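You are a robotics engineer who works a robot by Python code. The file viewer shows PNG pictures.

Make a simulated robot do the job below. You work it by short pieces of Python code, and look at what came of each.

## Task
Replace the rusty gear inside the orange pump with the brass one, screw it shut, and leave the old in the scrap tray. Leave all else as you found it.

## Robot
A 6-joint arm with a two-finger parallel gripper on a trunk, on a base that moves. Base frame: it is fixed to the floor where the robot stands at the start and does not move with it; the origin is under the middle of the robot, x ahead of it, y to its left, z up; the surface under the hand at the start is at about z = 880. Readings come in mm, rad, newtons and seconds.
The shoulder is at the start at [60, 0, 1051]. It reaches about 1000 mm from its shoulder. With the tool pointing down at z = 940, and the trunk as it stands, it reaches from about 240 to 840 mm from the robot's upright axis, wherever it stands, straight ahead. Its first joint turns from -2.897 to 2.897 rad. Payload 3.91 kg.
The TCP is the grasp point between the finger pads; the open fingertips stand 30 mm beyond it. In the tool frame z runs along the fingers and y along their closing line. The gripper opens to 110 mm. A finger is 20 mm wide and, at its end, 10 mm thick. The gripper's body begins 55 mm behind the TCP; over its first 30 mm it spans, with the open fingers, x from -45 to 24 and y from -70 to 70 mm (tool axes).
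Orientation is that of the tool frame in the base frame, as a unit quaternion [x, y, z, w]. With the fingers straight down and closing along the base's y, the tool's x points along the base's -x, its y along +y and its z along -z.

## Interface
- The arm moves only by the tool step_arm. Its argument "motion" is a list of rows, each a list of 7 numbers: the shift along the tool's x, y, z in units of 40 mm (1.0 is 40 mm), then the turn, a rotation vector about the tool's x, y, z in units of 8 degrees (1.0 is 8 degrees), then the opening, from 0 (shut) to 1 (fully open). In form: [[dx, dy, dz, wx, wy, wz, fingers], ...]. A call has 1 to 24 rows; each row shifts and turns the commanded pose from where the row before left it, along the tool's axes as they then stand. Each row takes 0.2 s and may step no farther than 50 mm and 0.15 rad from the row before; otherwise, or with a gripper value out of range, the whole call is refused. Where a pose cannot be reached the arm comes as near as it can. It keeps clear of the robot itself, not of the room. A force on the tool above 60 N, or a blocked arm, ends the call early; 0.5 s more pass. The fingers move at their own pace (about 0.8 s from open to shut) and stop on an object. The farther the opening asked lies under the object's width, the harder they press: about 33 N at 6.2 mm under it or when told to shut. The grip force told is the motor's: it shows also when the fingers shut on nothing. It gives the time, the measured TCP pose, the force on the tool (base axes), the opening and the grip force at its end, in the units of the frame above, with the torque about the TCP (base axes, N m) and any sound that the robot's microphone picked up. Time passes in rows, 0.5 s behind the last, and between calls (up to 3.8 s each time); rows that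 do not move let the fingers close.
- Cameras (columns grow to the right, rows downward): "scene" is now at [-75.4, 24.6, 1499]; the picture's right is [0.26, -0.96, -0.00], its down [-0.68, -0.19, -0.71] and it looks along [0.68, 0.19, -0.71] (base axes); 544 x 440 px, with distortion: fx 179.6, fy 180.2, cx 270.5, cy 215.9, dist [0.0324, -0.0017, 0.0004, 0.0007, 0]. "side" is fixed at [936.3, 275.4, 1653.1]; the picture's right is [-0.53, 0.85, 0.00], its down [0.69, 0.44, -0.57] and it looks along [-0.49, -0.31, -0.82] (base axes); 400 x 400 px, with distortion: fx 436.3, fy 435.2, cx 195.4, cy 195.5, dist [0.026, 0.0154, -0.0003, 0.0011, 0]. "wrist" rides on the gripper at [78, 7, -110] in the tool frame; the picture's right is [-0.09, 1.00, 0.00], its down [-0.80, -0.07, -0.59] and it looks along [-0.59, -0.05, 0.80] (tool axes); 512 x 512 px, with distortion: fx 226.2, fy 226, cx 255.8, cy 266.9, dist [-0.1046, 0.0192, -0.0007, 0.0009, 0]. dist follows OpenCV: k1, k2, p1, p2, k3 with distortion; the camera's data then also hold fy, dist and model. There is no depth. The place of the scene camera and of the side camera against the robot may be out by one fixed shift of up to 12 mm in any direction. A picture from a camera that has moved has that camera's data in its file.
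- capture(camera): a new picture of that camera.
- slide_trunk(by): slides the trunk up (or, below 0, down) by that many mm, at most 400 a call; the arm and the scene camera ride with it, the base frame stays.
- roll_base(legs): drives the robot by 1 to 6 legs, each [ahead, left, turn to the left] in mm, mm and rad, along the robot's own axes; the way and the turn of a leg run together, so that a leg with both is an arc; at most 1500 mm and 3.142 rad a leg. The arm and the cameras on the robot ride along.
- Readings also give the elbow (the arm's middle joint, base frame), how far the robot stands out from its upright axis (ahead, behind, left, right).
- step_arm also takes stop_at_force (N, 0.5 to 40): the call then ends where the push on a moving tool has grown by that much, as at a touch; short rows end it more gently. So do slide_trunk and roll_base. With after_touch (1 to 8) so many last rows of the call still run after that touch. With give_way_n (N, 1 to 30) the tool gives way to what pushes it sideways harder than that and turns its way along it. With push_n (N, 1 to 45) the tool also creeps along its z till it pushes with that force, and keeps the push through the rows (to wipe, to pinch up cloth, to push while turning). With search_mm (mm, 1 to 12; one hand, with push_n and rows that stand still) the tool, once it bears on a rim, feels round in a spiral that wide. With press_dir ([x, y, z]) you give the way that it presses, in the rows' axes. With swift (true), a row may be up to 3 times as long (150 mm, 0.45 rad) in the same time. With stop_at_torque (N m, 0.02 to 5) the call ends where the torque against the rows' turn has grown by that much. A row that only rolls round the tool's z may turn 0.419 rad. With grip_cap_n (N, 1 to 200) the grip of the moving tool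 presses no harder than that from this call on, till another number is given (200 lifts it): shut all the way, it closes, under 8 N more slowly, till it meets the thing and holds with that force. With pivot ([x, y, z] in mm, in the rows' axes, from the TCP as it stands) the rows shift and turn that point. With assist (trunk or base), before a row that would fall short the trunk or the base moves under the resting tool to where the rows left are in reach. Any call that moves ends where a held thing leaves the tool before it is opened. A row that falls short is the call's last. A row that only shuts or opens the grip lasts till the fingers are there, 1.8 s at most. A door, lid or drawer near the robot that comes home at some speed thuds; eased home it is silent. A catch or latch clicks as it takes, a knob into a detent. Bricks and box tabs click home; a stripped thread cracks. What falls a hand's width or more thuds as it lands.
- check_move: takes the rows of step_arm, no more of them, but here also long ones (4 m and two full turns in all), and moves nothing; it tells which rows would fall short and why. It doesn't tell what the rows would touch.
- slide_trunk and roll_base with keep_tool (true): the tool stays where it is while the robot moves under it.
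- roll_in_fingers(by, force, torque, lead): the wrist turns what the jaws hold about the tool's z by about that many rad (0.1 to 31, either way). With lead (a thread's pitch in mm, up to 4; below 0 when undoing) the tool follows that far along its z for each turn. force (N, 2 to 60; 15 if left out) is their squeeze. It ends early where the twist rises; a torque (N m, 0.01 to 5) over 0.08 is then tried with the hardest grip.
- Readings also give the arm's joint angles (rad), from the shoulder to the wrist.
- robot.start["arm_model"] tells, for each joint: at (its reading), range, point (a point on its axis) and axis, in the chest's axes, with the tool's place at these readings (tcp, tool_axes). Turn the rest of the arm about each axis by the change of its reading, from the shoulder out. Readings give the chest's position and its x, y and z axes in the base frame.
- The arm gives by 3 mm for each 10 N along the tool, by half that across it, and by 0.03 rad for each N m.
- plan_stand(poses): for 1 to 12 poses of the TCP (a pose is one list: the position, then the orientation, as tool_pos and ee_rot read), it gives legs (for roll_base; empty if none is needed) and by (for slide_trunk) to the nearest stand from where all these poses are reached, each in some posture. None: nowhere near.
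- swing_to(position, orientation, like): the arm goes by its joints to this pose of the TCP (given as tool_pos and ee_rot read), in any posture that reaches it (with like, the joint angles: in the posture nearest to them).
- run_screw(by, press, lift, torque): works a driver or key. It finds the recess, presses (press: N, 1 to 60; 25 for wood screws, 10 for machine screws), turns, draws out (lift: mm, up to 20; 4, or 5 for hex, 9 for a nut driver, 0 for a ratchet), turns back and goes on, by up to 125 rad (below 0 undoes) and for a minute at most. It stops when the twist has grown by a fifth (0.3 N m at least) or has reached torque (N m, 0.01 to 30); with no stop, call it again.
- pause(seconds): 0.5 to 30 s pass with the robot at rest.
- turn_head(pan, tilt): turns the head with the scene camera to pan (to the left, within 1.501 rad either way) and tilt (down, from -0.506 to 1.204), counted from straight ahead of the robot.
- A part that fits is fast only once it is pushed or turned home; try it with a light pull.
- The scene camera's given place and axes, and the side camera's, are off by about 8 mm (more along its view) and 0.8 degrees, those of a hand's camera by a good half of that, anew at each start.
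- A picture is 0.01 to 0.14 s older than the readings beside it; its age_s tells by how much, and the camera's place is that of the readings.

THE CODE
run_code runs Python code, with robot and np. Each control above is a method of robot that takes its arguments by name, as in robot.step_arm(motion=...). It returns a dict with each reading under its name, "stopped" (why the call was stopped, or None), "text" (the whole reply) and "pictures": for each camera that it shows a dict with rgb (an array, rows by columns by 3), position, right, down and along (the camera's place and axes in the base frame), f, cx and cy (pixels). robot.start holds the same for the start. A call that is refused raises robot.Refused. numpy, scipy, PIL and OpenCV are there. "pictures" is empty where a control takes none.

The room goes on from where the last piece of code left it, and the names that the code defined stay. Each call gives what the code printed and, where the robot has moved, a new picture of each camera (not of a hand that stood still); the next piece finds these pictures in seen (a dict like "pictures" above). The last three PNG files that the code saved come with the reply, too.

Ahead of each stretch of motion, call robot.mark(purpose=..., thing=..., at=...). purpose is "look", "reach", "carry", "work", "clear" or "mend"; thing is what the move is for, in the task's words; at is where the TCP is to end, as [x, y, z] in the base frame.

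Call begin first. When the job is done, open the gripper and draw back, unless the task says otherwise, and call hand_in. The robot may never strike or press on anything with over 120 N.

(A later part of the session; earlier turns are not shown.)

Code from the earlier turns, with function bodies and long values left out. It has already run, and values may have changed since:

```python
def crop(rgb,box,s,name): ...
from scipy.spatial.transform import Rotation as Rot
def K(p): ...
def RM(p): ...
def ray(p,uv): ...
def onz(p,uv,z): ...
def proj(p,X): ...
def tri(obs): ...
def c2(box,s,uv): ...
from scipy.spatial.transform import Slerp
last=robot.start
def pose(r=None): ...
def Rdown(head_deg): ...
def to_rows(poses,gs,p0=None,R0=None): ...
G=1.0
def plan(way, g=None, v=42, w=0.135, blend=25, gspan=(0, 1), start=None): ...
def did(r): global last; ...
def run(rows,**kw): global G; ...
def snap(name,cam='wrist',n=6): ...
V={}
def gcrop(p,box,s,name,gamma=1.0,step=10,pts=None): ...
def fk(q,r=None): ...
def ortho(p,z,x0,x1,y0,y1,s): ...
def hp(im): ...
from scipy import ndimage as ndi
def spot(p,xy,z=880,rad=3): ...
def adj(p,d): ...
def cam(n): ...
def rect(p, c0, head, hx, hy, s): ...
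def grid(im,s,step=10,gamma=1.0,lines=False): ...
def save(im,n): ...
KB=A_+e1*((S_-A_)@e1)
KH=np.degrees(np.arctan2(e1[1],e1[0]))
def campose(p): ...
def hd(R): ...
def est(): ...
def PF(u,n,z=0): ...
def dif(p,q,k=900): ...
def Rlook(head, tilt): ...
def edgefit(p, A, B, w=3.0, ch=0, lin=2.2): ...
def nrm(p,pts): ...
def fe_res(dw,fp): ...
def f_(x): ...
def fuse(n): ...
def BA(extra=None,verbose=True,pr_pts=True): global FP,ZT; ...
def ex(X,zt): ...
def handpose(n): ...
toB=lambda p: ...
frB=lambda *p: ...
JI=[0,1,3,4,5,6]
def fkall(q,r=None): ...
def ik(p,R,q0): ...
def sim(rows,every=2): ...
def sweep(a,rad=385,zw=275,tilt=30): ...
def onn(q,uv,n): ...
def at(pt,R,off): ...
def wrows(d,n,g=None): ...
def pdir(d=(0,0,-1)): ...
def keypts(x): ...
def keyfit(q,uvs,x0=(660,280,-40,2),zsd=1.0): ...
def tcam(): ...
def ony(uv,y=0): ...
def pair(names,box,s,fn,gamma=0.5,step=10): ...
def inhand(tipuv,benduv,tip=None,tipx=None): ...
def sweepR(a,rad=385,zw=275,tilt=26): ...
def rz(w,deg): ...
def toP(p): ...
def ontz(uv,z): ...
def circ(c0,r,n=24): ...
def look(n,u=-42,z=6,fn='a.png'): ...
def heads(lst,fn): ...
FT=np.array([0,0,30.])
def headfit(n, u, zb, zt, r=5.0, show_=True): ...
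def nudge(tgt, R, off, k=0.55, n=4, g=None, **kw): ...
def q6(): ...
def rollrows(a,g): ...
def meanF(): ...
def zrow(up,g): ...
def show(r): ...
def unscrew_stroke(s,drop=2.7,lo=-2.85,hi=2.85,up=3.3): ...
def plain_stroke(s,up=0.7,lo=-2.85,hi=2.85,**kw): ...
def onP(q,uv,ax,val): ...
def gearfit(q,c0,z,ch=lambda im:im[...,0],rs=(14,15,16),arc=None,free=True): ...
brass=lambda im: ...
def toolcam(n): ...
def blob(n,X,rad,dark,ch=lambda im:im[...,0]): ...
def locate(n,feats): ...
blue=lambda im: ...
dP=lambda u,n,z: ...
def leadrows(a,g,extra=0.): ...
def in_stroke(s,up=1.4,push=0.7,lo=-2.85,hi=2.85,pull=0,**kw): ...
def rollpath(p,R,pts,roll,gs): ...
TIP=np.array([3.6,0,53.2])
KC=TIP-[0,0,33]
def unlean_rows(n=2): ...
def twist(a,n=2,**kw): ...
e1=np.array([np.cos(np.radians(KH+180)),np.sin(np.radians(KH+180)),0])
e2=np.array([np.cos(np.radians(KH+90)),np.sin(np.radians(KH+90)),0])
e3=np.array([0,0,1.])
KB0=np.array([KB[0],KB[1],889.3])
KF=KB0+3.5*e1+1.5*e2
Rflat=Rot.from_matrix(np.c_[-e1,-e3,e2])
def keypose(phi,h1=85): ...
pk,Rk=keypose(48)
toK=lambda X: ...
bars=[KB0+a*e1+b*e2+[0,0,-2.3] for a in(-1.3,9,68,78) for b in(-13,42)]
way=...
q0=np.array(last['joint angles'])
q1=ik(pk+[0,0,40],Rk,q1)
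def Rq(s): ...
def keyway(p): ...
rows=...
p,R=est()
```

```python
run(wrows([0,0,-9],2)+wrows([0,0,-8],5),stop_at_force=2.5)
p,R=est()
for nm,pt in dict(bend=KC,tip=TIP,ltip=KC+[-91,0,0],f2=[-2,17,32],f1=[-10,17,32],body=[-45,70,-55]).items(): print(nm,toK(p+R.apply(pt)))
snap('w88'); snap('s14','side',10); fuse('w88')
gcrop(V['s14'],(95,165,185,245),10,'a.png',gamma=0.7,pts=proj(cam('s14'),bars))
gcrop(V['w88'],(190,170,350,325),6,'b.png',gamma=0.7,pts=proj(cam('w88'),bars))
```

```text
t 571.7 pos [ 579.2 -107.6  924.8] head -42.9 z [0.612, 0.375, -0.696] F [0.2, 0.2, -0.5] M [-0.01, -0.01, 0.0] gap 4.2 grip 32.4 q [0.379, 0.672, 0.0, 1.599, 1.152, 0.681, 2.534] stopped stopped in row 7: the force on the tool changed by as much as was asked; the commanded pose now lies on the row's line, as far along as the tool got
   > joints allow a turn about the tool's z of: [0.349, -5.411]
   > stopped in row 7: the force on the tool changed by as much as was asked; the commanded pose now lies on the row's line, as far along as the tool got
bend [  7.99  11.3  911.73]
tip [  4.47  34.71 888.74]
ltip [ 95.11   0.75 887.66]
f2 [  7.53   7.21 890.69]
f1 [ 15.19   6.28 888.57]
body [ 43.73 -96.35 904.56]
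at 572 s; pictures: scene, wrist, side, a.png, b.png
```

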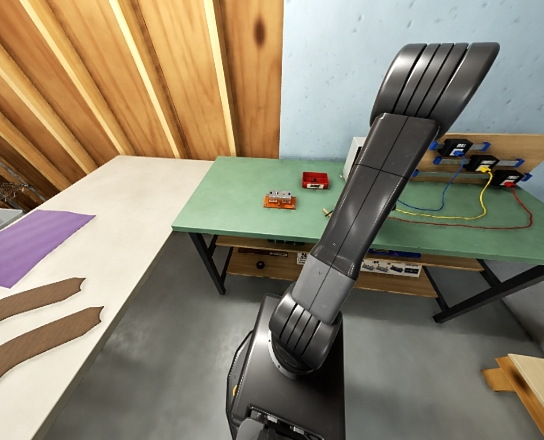

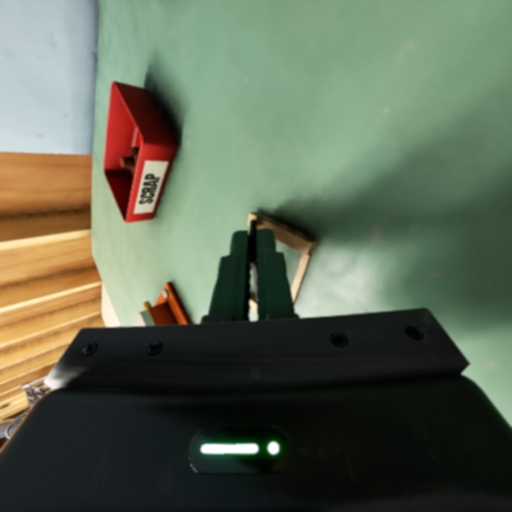

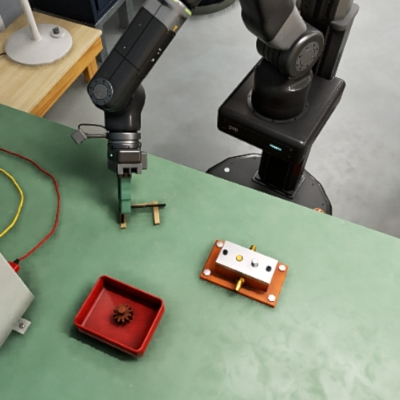

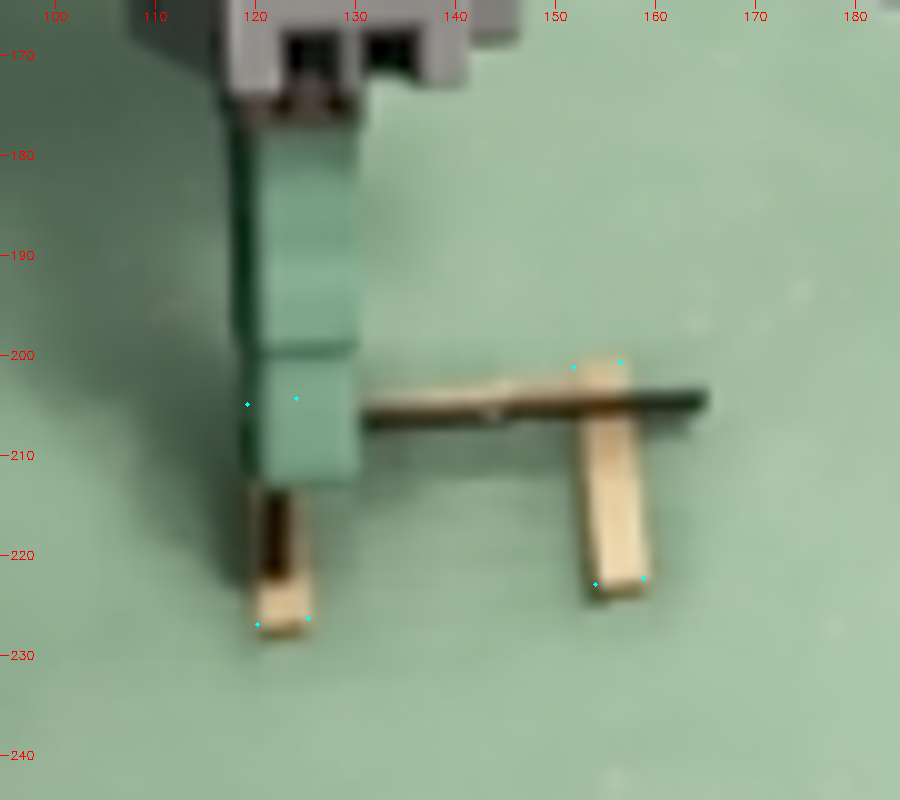

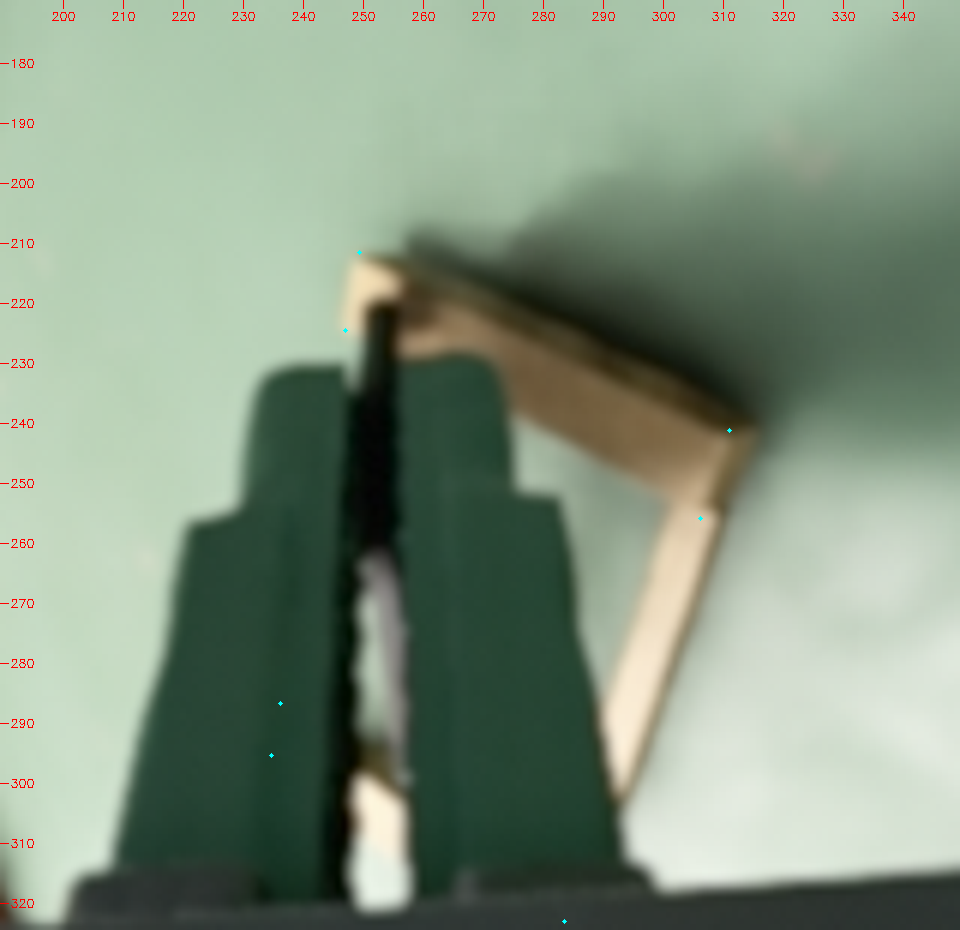

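```python
back=-e2*30-e1*2
robot.mark(purpose='clear',thing='hex key',at=[float(v) for v in p+back+[0,0,6]])
g=13/110
run([zrow(0,g)]+wrows(back*0.8+[0,0,0.5],6,g)+wrows(back*0.2+[0,0,5],1,g),stop_at_force=8)
p,R=est()
snap('w89'); snap('s15','side',10); fuse('w89')
keypts=[KB0,KB0+33*e2,KB0+91*e1]
gcrop(V['s15'],(95,165,185,245),10,'a.png',gamma=0.7,pts=proj(cam('s15'),keypts))
gcrop(V['w89'],(190,170,350,325),6,'b.png',gamma=0.7,pts=proj(cam('w89'),keypts))
```

```text
t 574.1 pos [ 556.8 -129.6  930.2] head -43.1 z [0.611, 0.375, -0.698] F [-0.1, -0.5, 0.5] M [0.01, -0.02, -0.01] gap 13.1 grip 0.1 q [0.443, 0.646, 0.0, 1.627, 1.14, 0.723, 2.498] stopped None
   > joints allow a turn about the tool's z of: [0.524, -5.411]
at 574 s; pictures: scene, wrist, side, a.png, b.png
```

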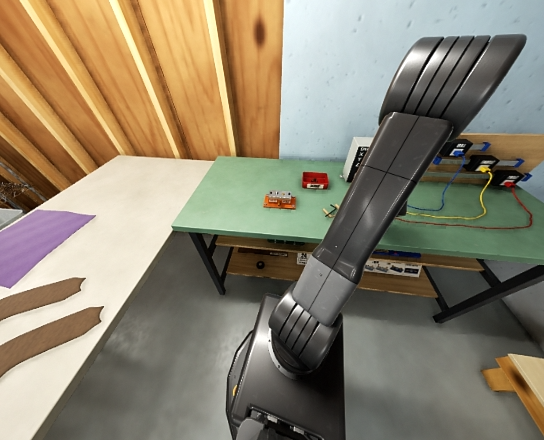

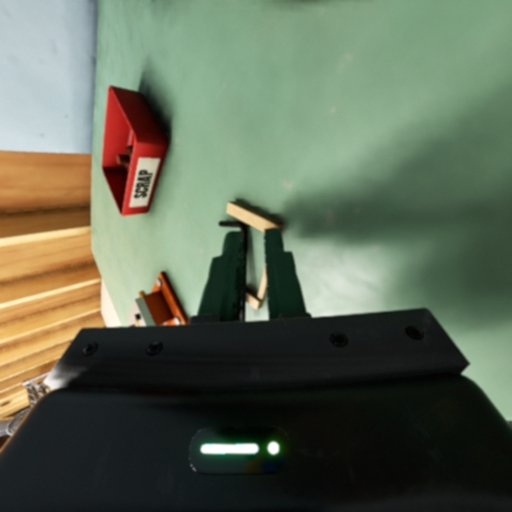

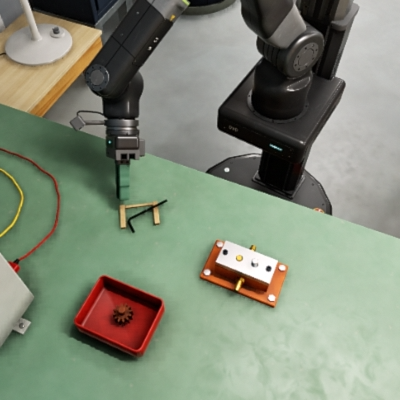

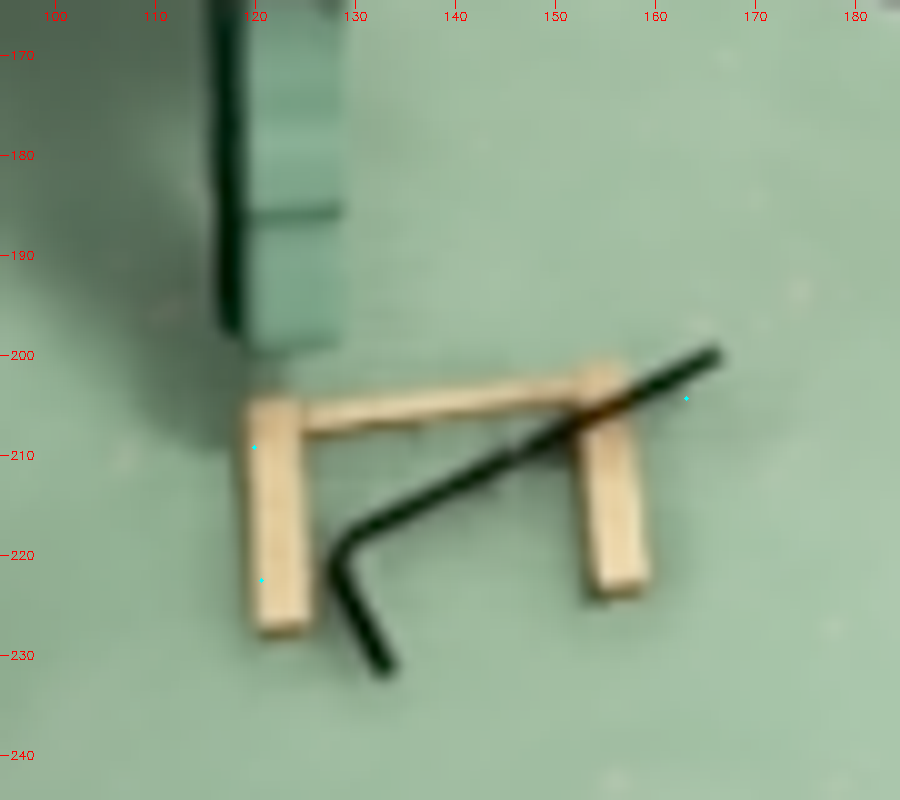

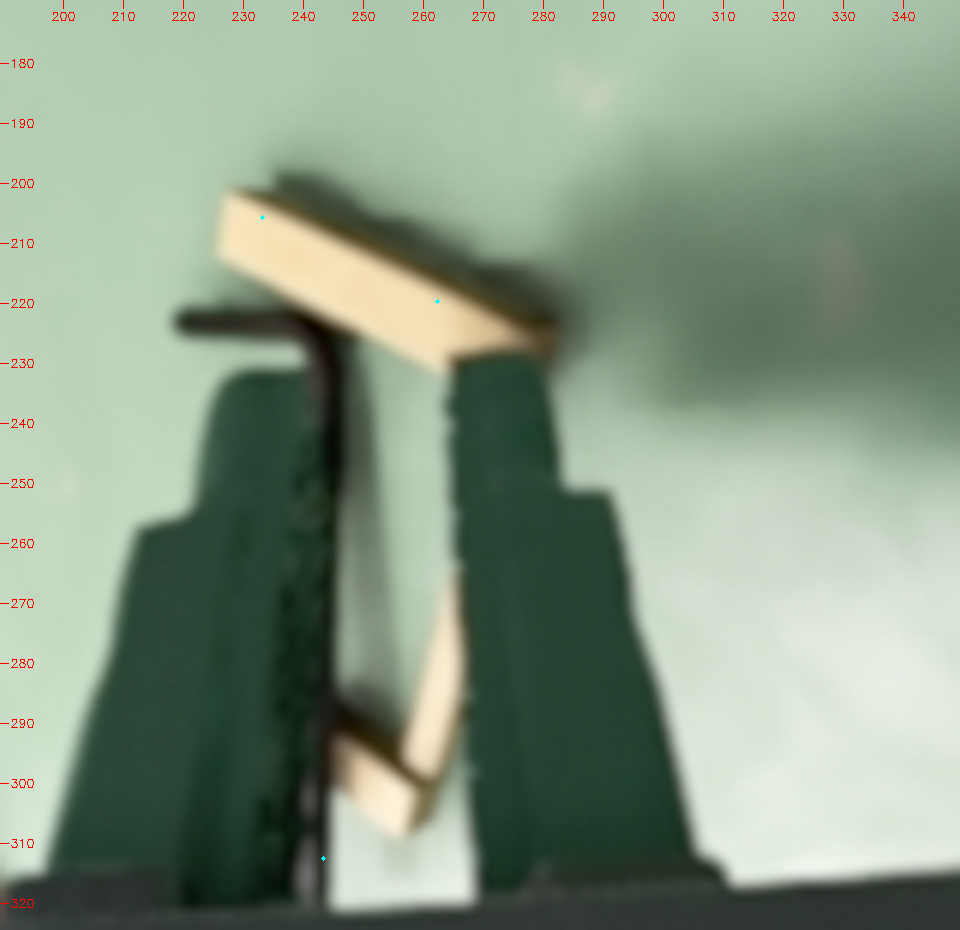

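```python
q=cam('s15')
def centre_line(n,pts,half=3.5):
    g=V[n]['rgb'].mean(2); out=[]
    a,b=np.array(pts[0],float),np.array(pts[1],float); d=(b-a)/np.linalg.norm(b-a); nn=np.array([-d[1],d[0]])
    for s in np.linspace(0,1,9):
        c=a+(b-a)*s; t=np.linspace(-half,half,29); P=c+t[:,None]*nn
        v=ndi.map_coordinates(g,[P[:,1],P[:,0]],order=3); w=np.clip(v.min()+35-v,0,None); out.append(c+nn*(w@t)/w.sum())
    return np.array(out)
L=centre_line('s15',[(132,217),(165,200.5)]); S=centre_line('s15',[(129,223.5),(133,231)])
zs=np.linspace(883,892,9)
LK=np.array([toK(onz(q,uv,z)) for uv,z in zip(L,zs)]); SK=np.array([toK(onz(q,uv,882)) for uv in S])
print(LK,SK)
cl=np.polyfit(LK[:,0],LK[:,1],1); cs=np.polyfit(SK[:,1],SK[:,0],1)
print('yaw',np.degrees(np.arctan(cl[0])),np.degrees(np.arctan(cs[0])))
b1=(cs[0]*cl[1]+cs[1])/(1-cs[0]*cl[0]); b2=np.polyval(cl,b1); print('bend',b1,b2)
yaw=np.arctan(cl[0]); d1=np.cos(yaw)*e1+np.sin(yaw)*e2; d2=-np.sin(yaw)*e1+np.cos(yaw)*e2
Bn=KB0+b1*e1+b2*e2; Bn[2]=881.5; slope=7.3/((68-b1)/np.cos(yaw)); print(np.degrees(slope))
kp=[Bn+s*(d1+slope*e3) for s in (0,20,35,50,70,91)]+[Bn+s*d2 for s in (15,33)]
gcrop(V['s15'],(95,165,185,245),10,'a.png',gamma=0.7,pts=proj(cam('s15'),kp))
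gcrop(V['w89'],(190,170,350,325),6,'b.png',gamma=0.7,pts=proj(cam('w89'),kp))
```

```text
[[ 23.63  18.93 883.  ]
 [ 32.64  15.95 884.12]
 [ 41.61  12.73 885.25]
 [ 50.55   9.32 886.38]
 [ 59.86   6.94 887.5 ]
 [ 68.41   1.99 888.62]
 [ 77.88  -0.1  889.75]
 [ 86.99  -3.49 890.88]
 [ 96.04  -7.19 892.  ]] [[ 16.12  33.37 882.  ]
 [ 17.03  35.79 882.  ]
 [ 18.    38.18 882.  ]
 [ 18.84  40.62 882.  ]
 [ 19.79  43.   882.  ]
 [ 20.62  45.42 882.  ]
 [ 21.43  47.85 882.  ]
 [ 22.3   50.25 882.  ]
 [ 23.24  52.59 882.  ]]
yaw -19.819951950822833 20.130945412722326
bend 12.434803258400988 23.166580423710876
7.081459097105752
at 574 s; pictures: a.png, b.png
```

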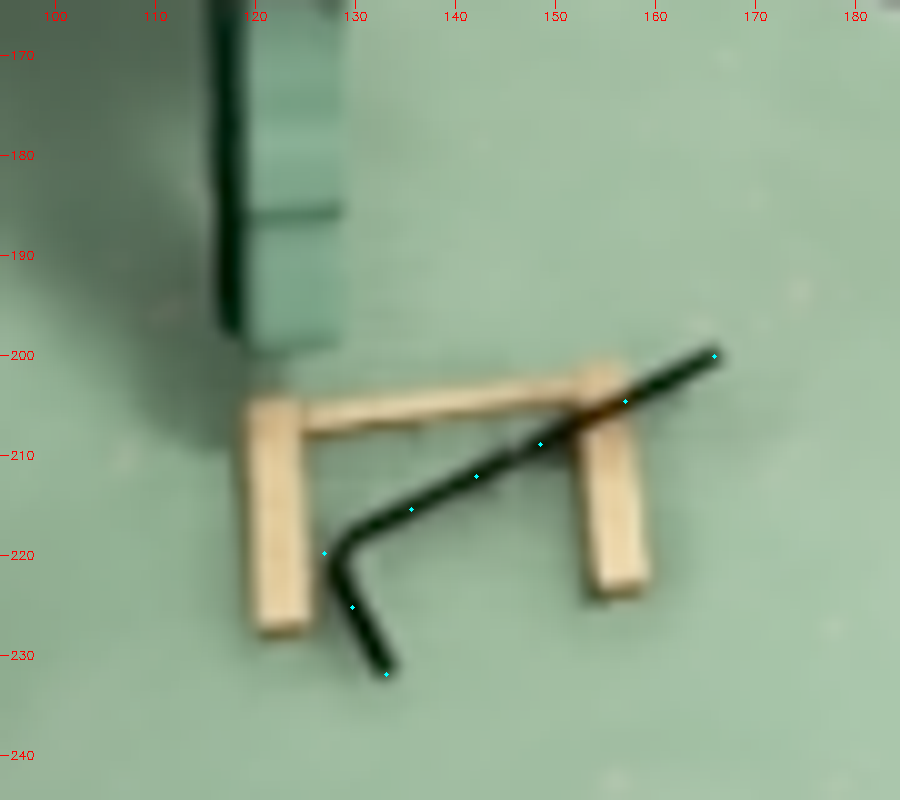

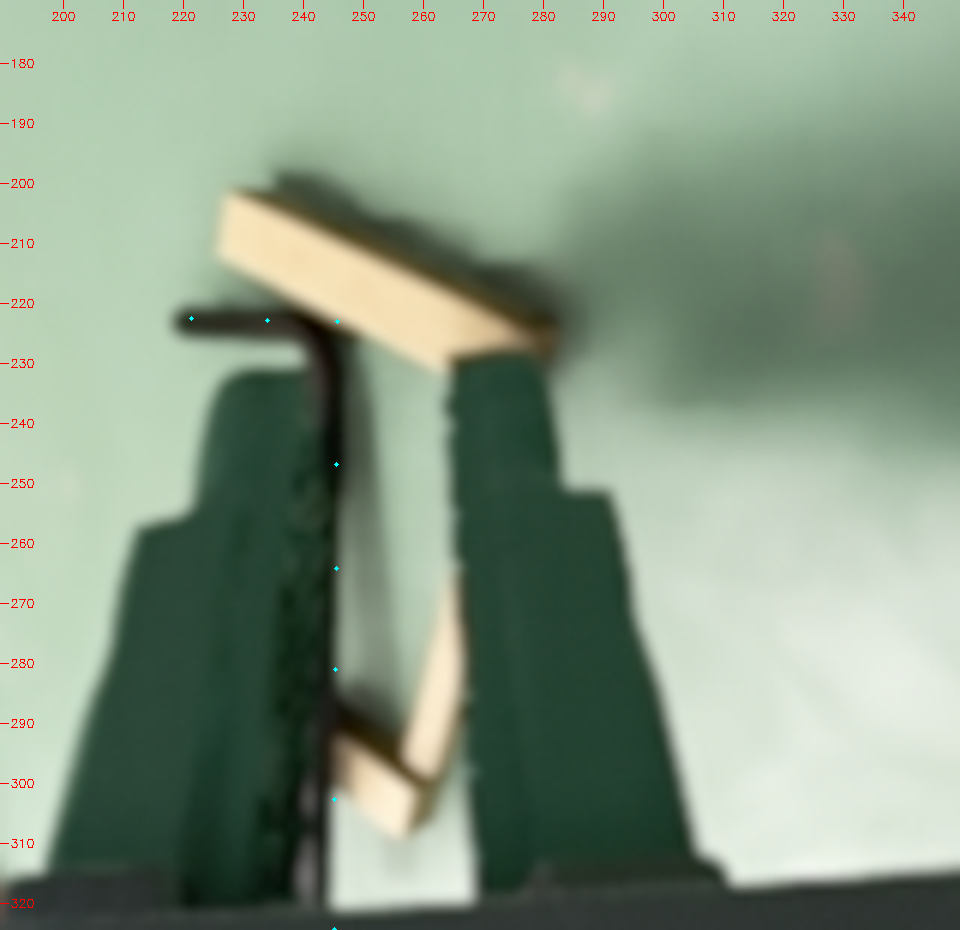

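```python
GP=Bn+27*(d1+slope*e3); hk=np.degrees(np.arctan2(d1[1],d1[0])); Rg=Rdown(hk); print(GP,hk,toK(GP))
p,R=est()
ph=at([GP[0],GP[1],902],Rg,FT)[0]
q0=np.array(last['joint angles']); q1=q0.copy(); q1[JI]=[0.0,0.7,1.4,0,1.0,0.5]; q1=ik(ph+[0,0,15],Rg,q1); print(q1)
f0=p+R.apply(FT); f1=ph+Rg.apply(FT)
way=[at(f0+[0,0,22],Rq(0.08),FT)]+[at(f0+(f1-f0)*s+[0,0,26],Rq(s),FT) for s in (0.3,0.5,0.7)]+[at(f1+[0,0,14],Rq(0.92),FT),(ph,Rg)]
rows=plan(way,g=13/110,v=20,w=0.147,blend=15,start=(p,R)); print(len(rows)); sim(rows,4)
c=robot.check_move(motion=rows[:24]); print(c['text'][-200:])
if 'every row' in c['text']:
    robot.mark(purpose='mend',thing='hex key',at=[float(GP[0]),float(GP[1]),912.])
    run(rows)
p,R=est(); print(toK(p+R.apply(FT)))
snap('w90'); fuse('w90')
gcrop(V['w90'],(180,110,340,325),5,'b.png',gamma=0.7,pts=proj(cam('w90'),kp+bars))
```

```text
[577.2  -78.67 884.84] 149.9312882972873 [ 37.84  14.01 884.84]
[0.03 0.69 0.   1.42 0.   1.03 0.5 ]
24
3 [0.4  0.62 1.55 0.91 0.84 2.27] elb [ 236. -119. 1396.] j4 [ 293. -154. 1289.] wr [ 419. -280. 1109.] hand n<565 t<-159 z>920 r>485
7 [0.34 0.63 1.49 0.72 0.92 1.93] elb [ 247. -110. 1393.] j4 [ 310. -144. 1291.] wr [ 452. -276. 1127.] hand n<591 t<-153 z>924 r>483
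11 [0.27 0.65 1.43 0.53 0.99 1.56] elb [ 259.  -99. 1390.] j4 [ 328. -130. 1290.] wr [ 485. -263. 1142.] hand n<597 t<-151 z>927 r>489
15 [0.19 0.66 1.4  0.36 1.04 1.18] elb [ 270.  -85. 1386.] j4 [ 344. -112. 1288.] wr [ 517. -239. 1154.] hand n<613 t<-114 z>925 r>500
19 [0.1  0.68 1.4  0.17 1.05 0.81] elb [ 285.  -68. 1381.] j4 [ 358.  -87. 1281.] wr [ 544. -201. 1153.] hand n<626 t<-88 z>918 r>511
23 [0.03 0.71 1.43 0.   1.   0.5 ] elb [ 299.  -52. 1374.] j4 [ 368.  -64. 1269.] wr [ 559. -165. 1137.] hand n<621 t<-86 z>902 r>489
every row is in reach
t 579.4 pos [577.7 -77.5 931.5] head 150.1 z [0.007, -0.004, -1.0] F [0.0, 1.7, 0.4] M [-0.03, 0.0, 0.0] gap 13.1 grip 0.1 q [0.023, 0.709, 0.0, 1.436, -0.003, 0.99, 0.503] stopped None
   > joints allow a turn about the tool's z of: [2.443, -3.491]
[ 37.61  14.81 902.65]
at 579 s; pictures: scene, wrist, side, b.png
```

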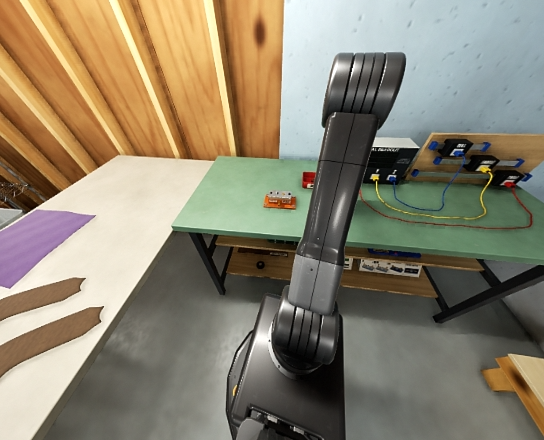

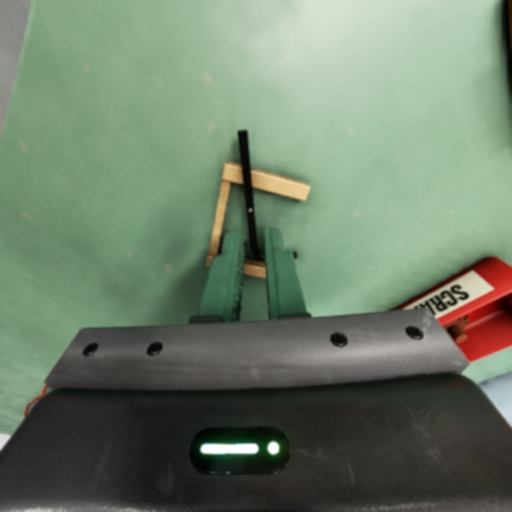

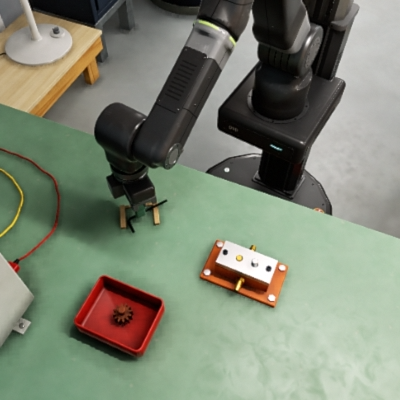

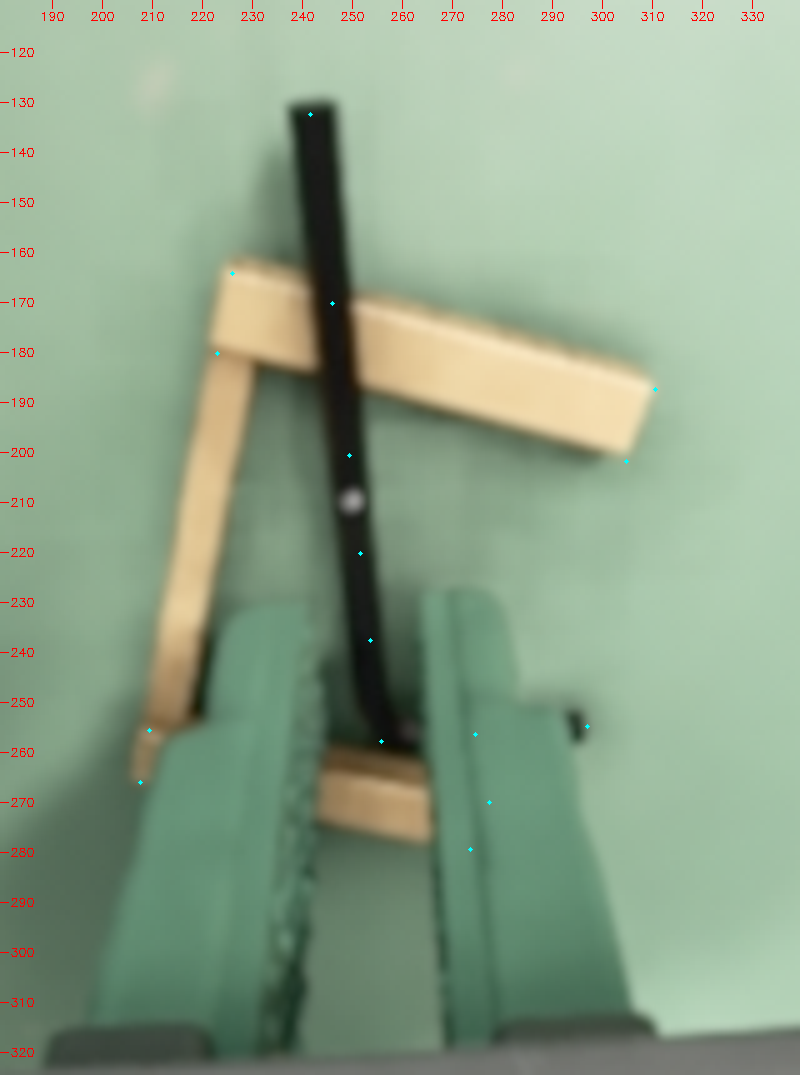

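```python
run(wrows([0,0,-16],2))
run(wrows([0,0,-8],6)+[zrow(0.8,G)],stop_at_force=3,after_touch=1)
p,R=est(); print(toK(p+R.apply(FT)))
snap('w91'); fuse('w91')
gcrop(V['w91'],(180,110,340,325),5,'b.png',gamma=0.7,pts=proj(cam('w91'),kp+bars))
```

```text
t 580.9 pos [577.7 -78.2 915. ] head 149.9 z [0.001, -0.002, -1.0] F [1.6, 0.7, 0.3] M [0.0, 0.0, 0.03] gap 13.1 grip 0.0 q [0.024, 0.733, 0.0, 1.445, -0.002, 0.958, 0.503] stopped None
   > joints allow a turn about the tool's z of: [2.443, -3.491]
t 583.3 pos [578.4 -77.6 909.9] head 149.9 z [0.001, -0.002, -1.0] F [0.3, 0.6, 0.2] M [-0.01, 0.0, -0.01] gap 13.1 grip 0.0 q [0.024, 0.742, 0.0, 1.45, -0.002, 0.944, 0.504] stopped None
   > joints allow a turn about the tool's z of: [2.443, -3.491]
   > a touch in row 6; it went on from row 7
[ 37.47  15.07 880.38]
at 583 s; pictures: scene, wrist, side, b.png
```

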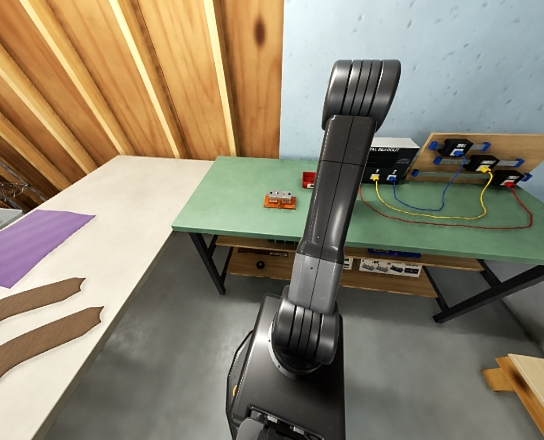

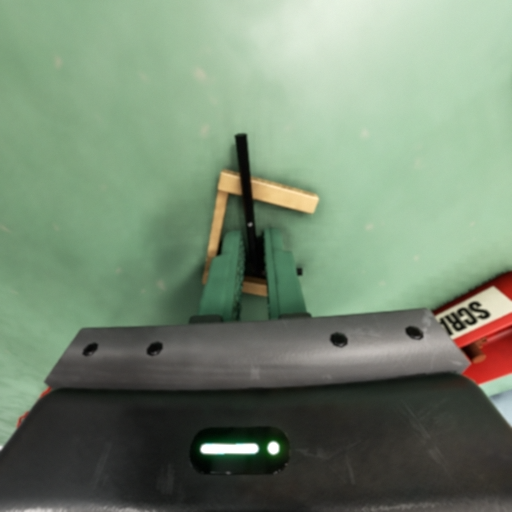

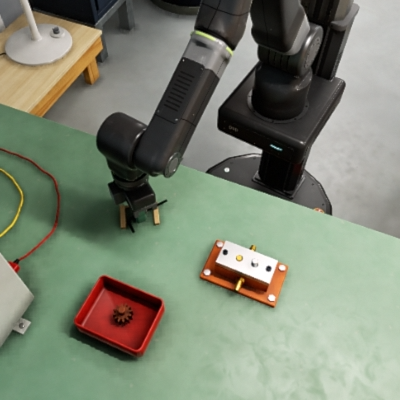

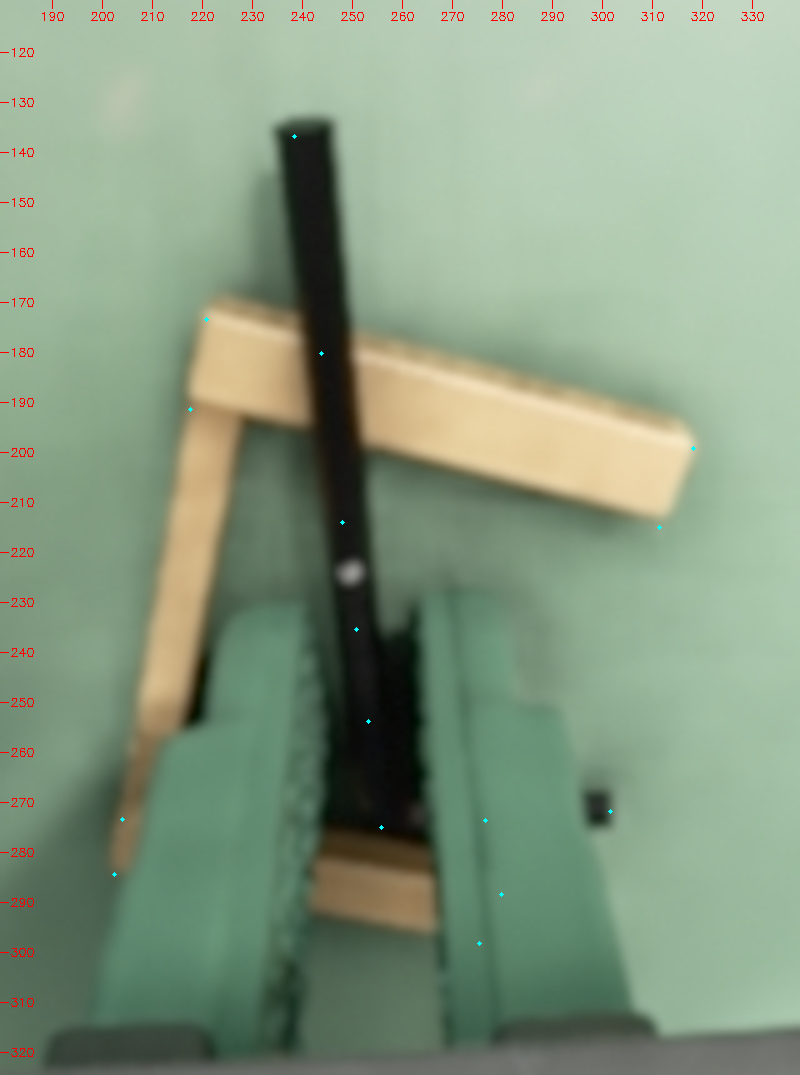

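```python
run([zrow(0,2.8/110)]*2)
snap('w92'); snap('s16','side',8)
pair(['w91','w92'],(200,120,320,310),5,'b.png',gamma=0.6)
gcrop(V['s16'],(95,165,185,245),10,'a.png',gamma=0.7,pts=proj(cam('s16'),kp))
```

```text
t 584.8 pos [577.4 -77.3 911.6] head 149.9 z [-0.001, -0.002, -1.0] F [0.5, -0.6, -0.9] M [0.01, -0.01, 0.03] gap 5.4 grip 11.5 q [0.024, 0.742, 0.0, 1.449, -0.002, 0.949, 0.504] stopped None
   > mean force: [0.0, 0.1, 0.39]
   > joints allow a turn about the tool's z of: [2.443, -3.491]
at 585 s; pictures: scene, wrist, side, b.png, a.png
```

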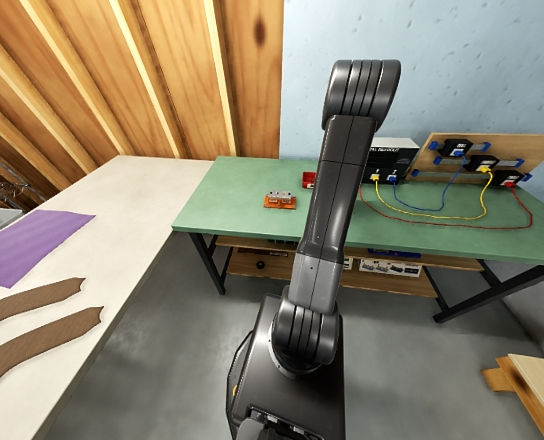

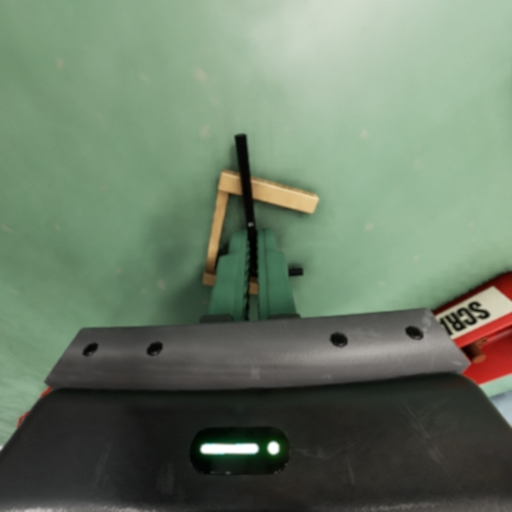

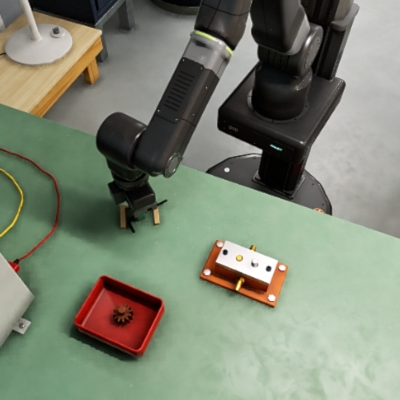

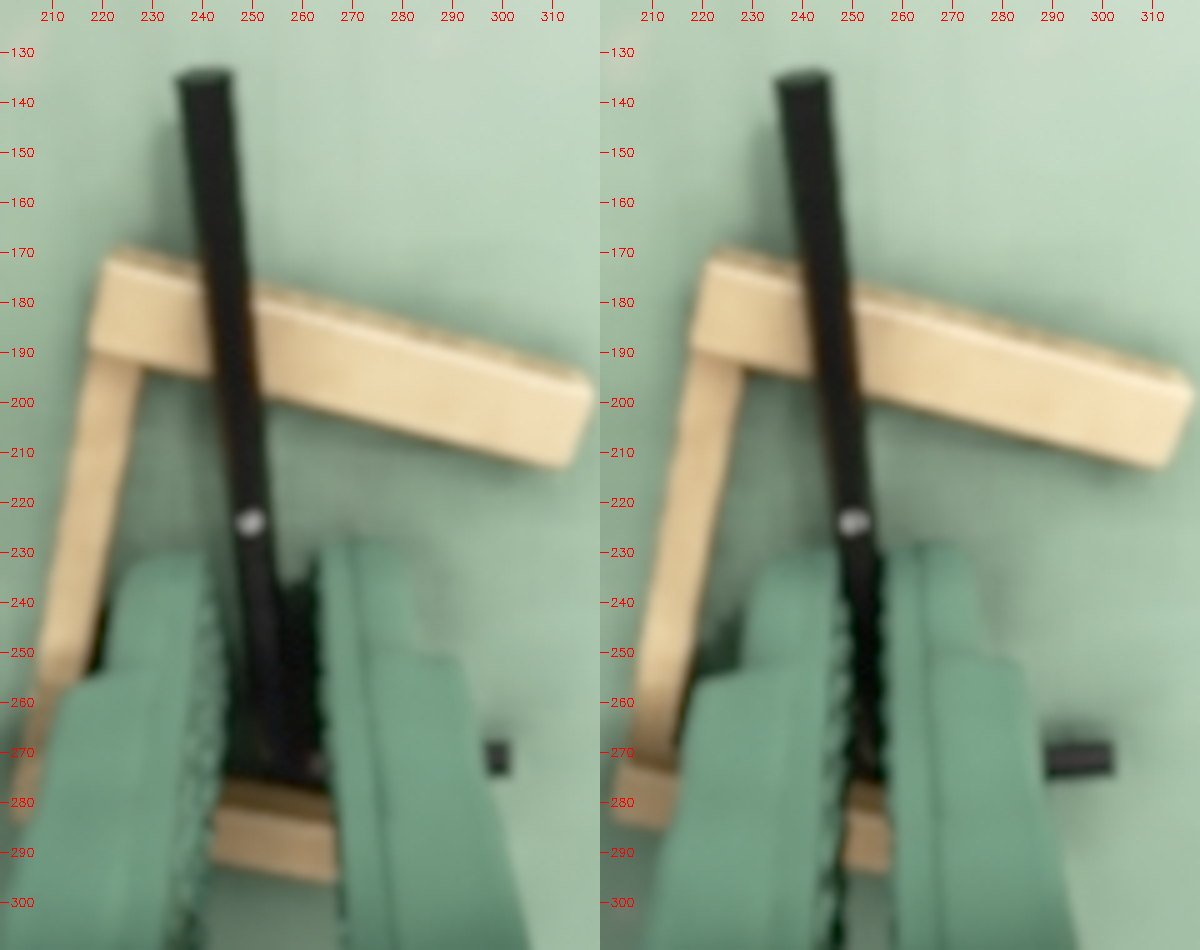

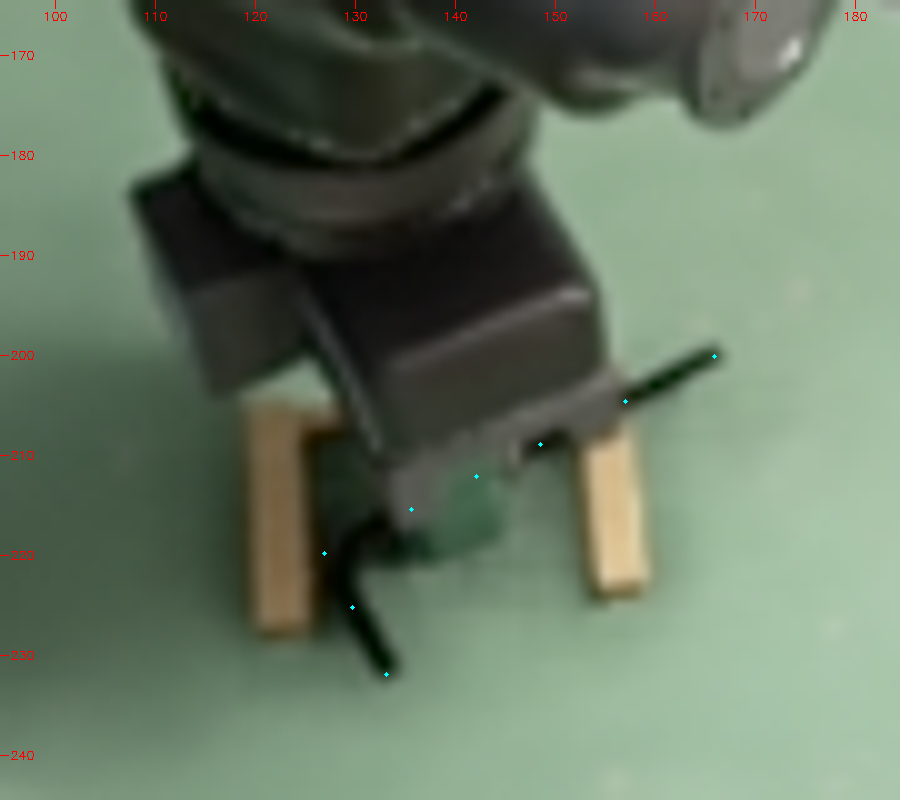

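```python
p,R=est()
a1=(d1+slope*e3); a1/=np.linalg.norm(a1)
Q=Rot.from_matrix(np.c_[e1,e2,np.cross(e1,e2)]@np.c_[a1,d2,np.cross(a1,d2)].T)
Bnow=Bn+0.5*d2; Bt=KB0+3.3*e1+9*e2
KBt=R.inv().apply(Bnow-p); KSt=R.inv().apply(Bnow+33*d2-p); KLt=R.inv().apply(Bnow+91*a1-p); print(KBt,KSt,KLt)
pt,Rt=at(Bt,Q*R,KBt)
robot.mark(purpose='mend',thing='hex key',at=[float(v) for v in pt])
run(plan([(p+[0,0,13],R),(pt+[0,0,7],Rt)],v=6,w=0.08,blend=4,start=(p,R)))
p,R=est()
for nm,x in dict(bend=KBt,stip=KSt,ltip=KLt,ft=FT).items(): print(nm,toK(p+R.apply(x)))
snap('w93'); snap('s17','side',8)
pair(['w92','w93'],(200,120,320,310),5,'b.png',gamma=0.6)
gcrop(V['s17'],(95,165,185,245),10,'a.png',gamma=0.7,pts=proj(cam('s17'),[p+R.apply(x) for x in (KBt,KSt,KLt)]))
```

```text
[-27.13  -0.51  29.97] [-27.07  32.49  29.92] [63.17 -0.7  18.69]
t 586.8 pos [575.4 -84.4 920.4] head 130.1 z [0.08, -0.099, -0.992] F [0.2, -0.1, -0.5] M [-0.01, -0.02, 0.02] gap 5.5 grip 11.7 q [0.0, 0.698, 0.0, 1.529, -0.133, 0.838, 0.955] stopped None
   > joints allow a turn about the tool's z of: [1.92, -3.84]
bend [  3.41   8.27 894.64]
stip [  3.49  41.27 894.61]
ltip [ 94.41   8.05 894.28]
ft [ 30.32   8.76 891.14]
at 587 s; pictures: scene, wrist, side, b.png, a.png
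```

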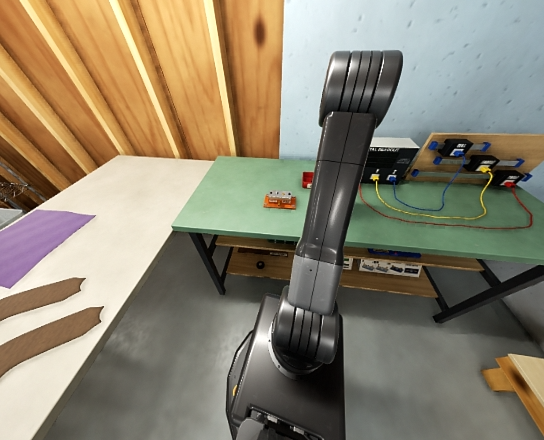

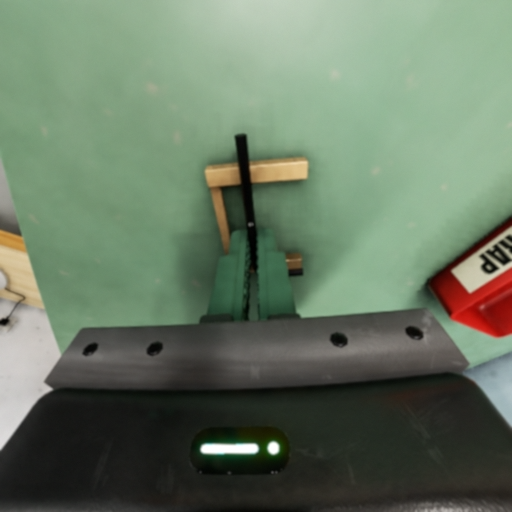

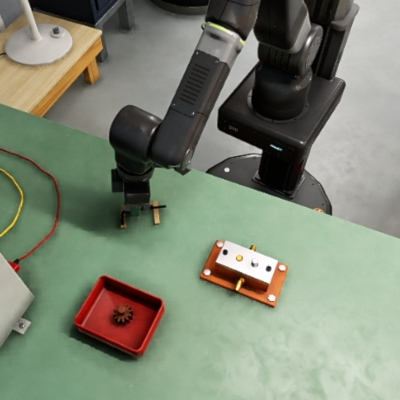

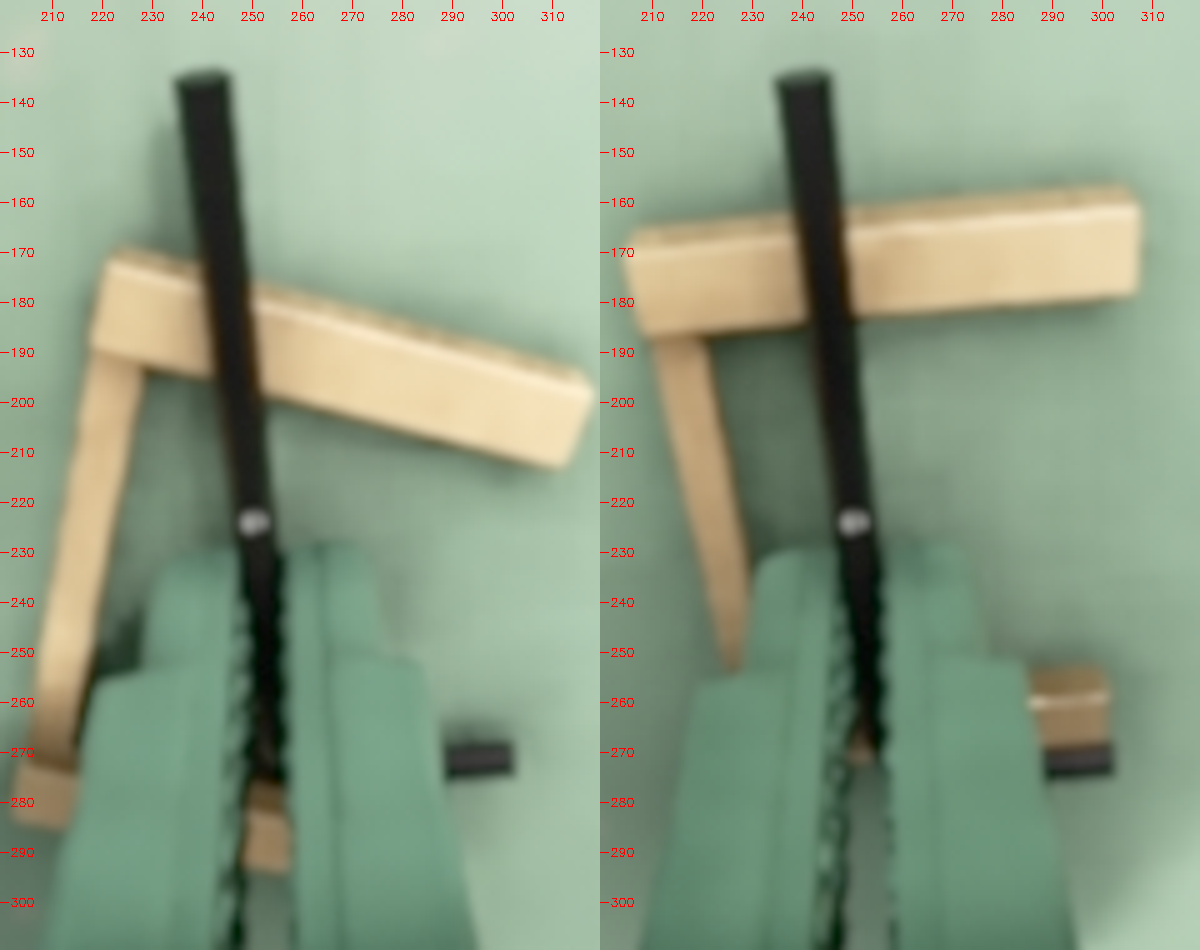

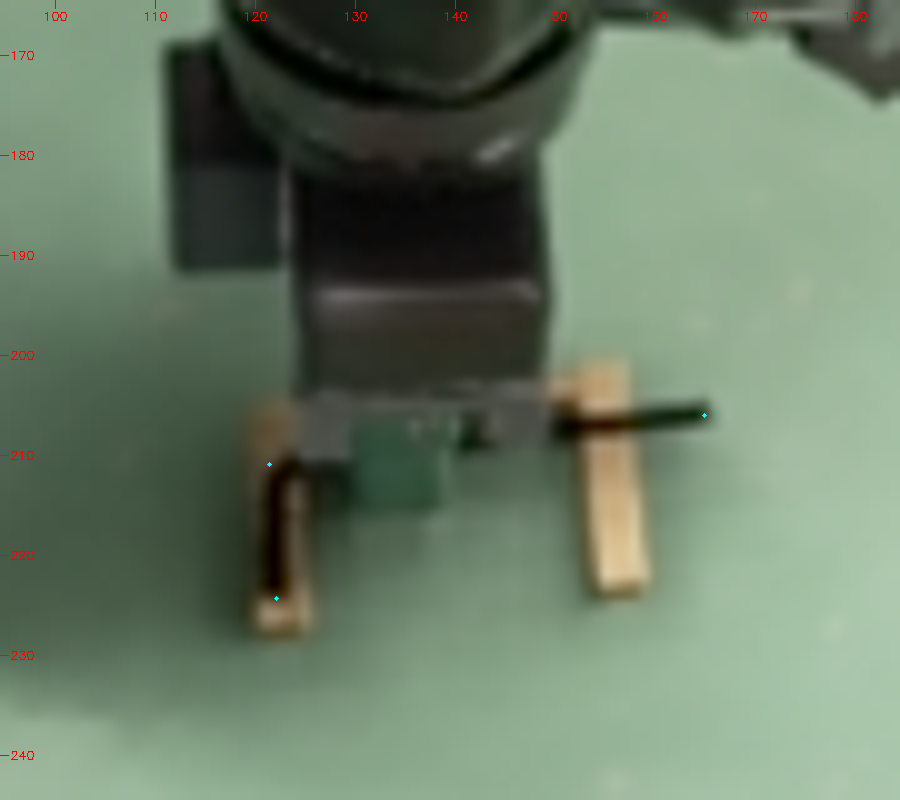

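```python
run(wrows([0,0,-8],6),stop_at_force=2.2)
p,R=est()
for nm,x in dict(bend=KBt,stip=KSt,ltip=KLt,ft=FT).items(): print(nm,toK(p+R.apply(x)))
if toK(p+R.apply(KBt))[2]<891.5:
    end=np.array([500,-110,1075.])
    robot.mark(purpose='clear',thing='hex key',at=[float(v) for v in end])
    run([zrow(0,11.5/110)])
    run(plan([(p+[0,0,45],R),(end,Rdown(130))],g=1.0,v=26,blend=20,gspan=(0.2,1.0),start=est()))
    snap('w94'); snap('s18','side',12); snap('c20','scene',10)
    print([k for k in V if k[0] in 'sc'])
    S0=dict(robot.start['pictures']['side']); C0=dict(robot.start['pictures']['scene']); V['sS']=S0; V['cS']=C0
    pair(['sS','s18'],(60,180,310,370),3,'a.png',gamma=0.8,step=50)
    gcrop(V['s18'],(190,225,300,315),9,'b.png',gamma=0.8)
    pair(['cS','c20'],(150,100,544,320),2,'c.png',gamma=0.9,step=50)
```

```text
t 588.7 pos [574.3 -85.4 915.8] head 130.1 z [0.08, -0.099, -0.992] F [0.4, 0.0, 0.0] M [0.01, 0.04, -0.01] gap 5.5 grip 11.5 q [0.0, 0.707, 0.0, 1.534, -0.134, 0.824, 0.956] stopped stopped in row 6: the force on the tool changed by as much as was asked; the commanded pose now lies on the row's line, as far along as the tool got
   > joints allow a turn about the tool's z of: [1.92, -3.84]
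   > stopped in row 6: the force on the tool changed by as much as was asked; the commanded pose now lies on the row's line, as far along as the tool got
bend [  3.02   8.13 889.86]
stip [  3.13  41.13 889.8 ]
ltip [ 94.01   7.82 889.64]
ft [ 29.93   8.59 886.4 ]
t 589.7 pos [575.4 -84.8 915.5] head 129.7 z [0.077, -0.098, -0.992] F [0.9, 0.0, -0.6] M [0.0, 0.06, -0.01] gap 11.3 grip 0.1 q [-0.002, 0.709, 0.0, 1.534, -0.136, 0.824, 0.967] stopped None
   > mean force: [0.14, -0.08, 0.45]
   > joints allow a turn about the tool's z of: [1.92, -3.84]
t 592.0 pos [ 501.1 -110.9 1074.1] head 130.4 z [0.009, 0.0, -1.0] F [0.3, 1.1, -0.5] M [0.02, -0.02, -0.03] gap 109.8 grip 0.0 q [0.103, 0.389, 0.0, 1.477, 0.002, 1.267, 0.761] stopped None
   > joints allow a turn about the tool's z of: [2.094, -3.665]
['s0', 'c0', 's1', 's2', 'c1', 's3', 'c2', 's4', 'c3', 'c4', 's5', 's6', 's7', 's8', 's9', 's10', 's11', 's12', 's13', 's14', 's15', 's16', 's17', 's18', 'c20']
at 592 s; pictures: scene, wrist, side, a.png, b.png, c.png
```

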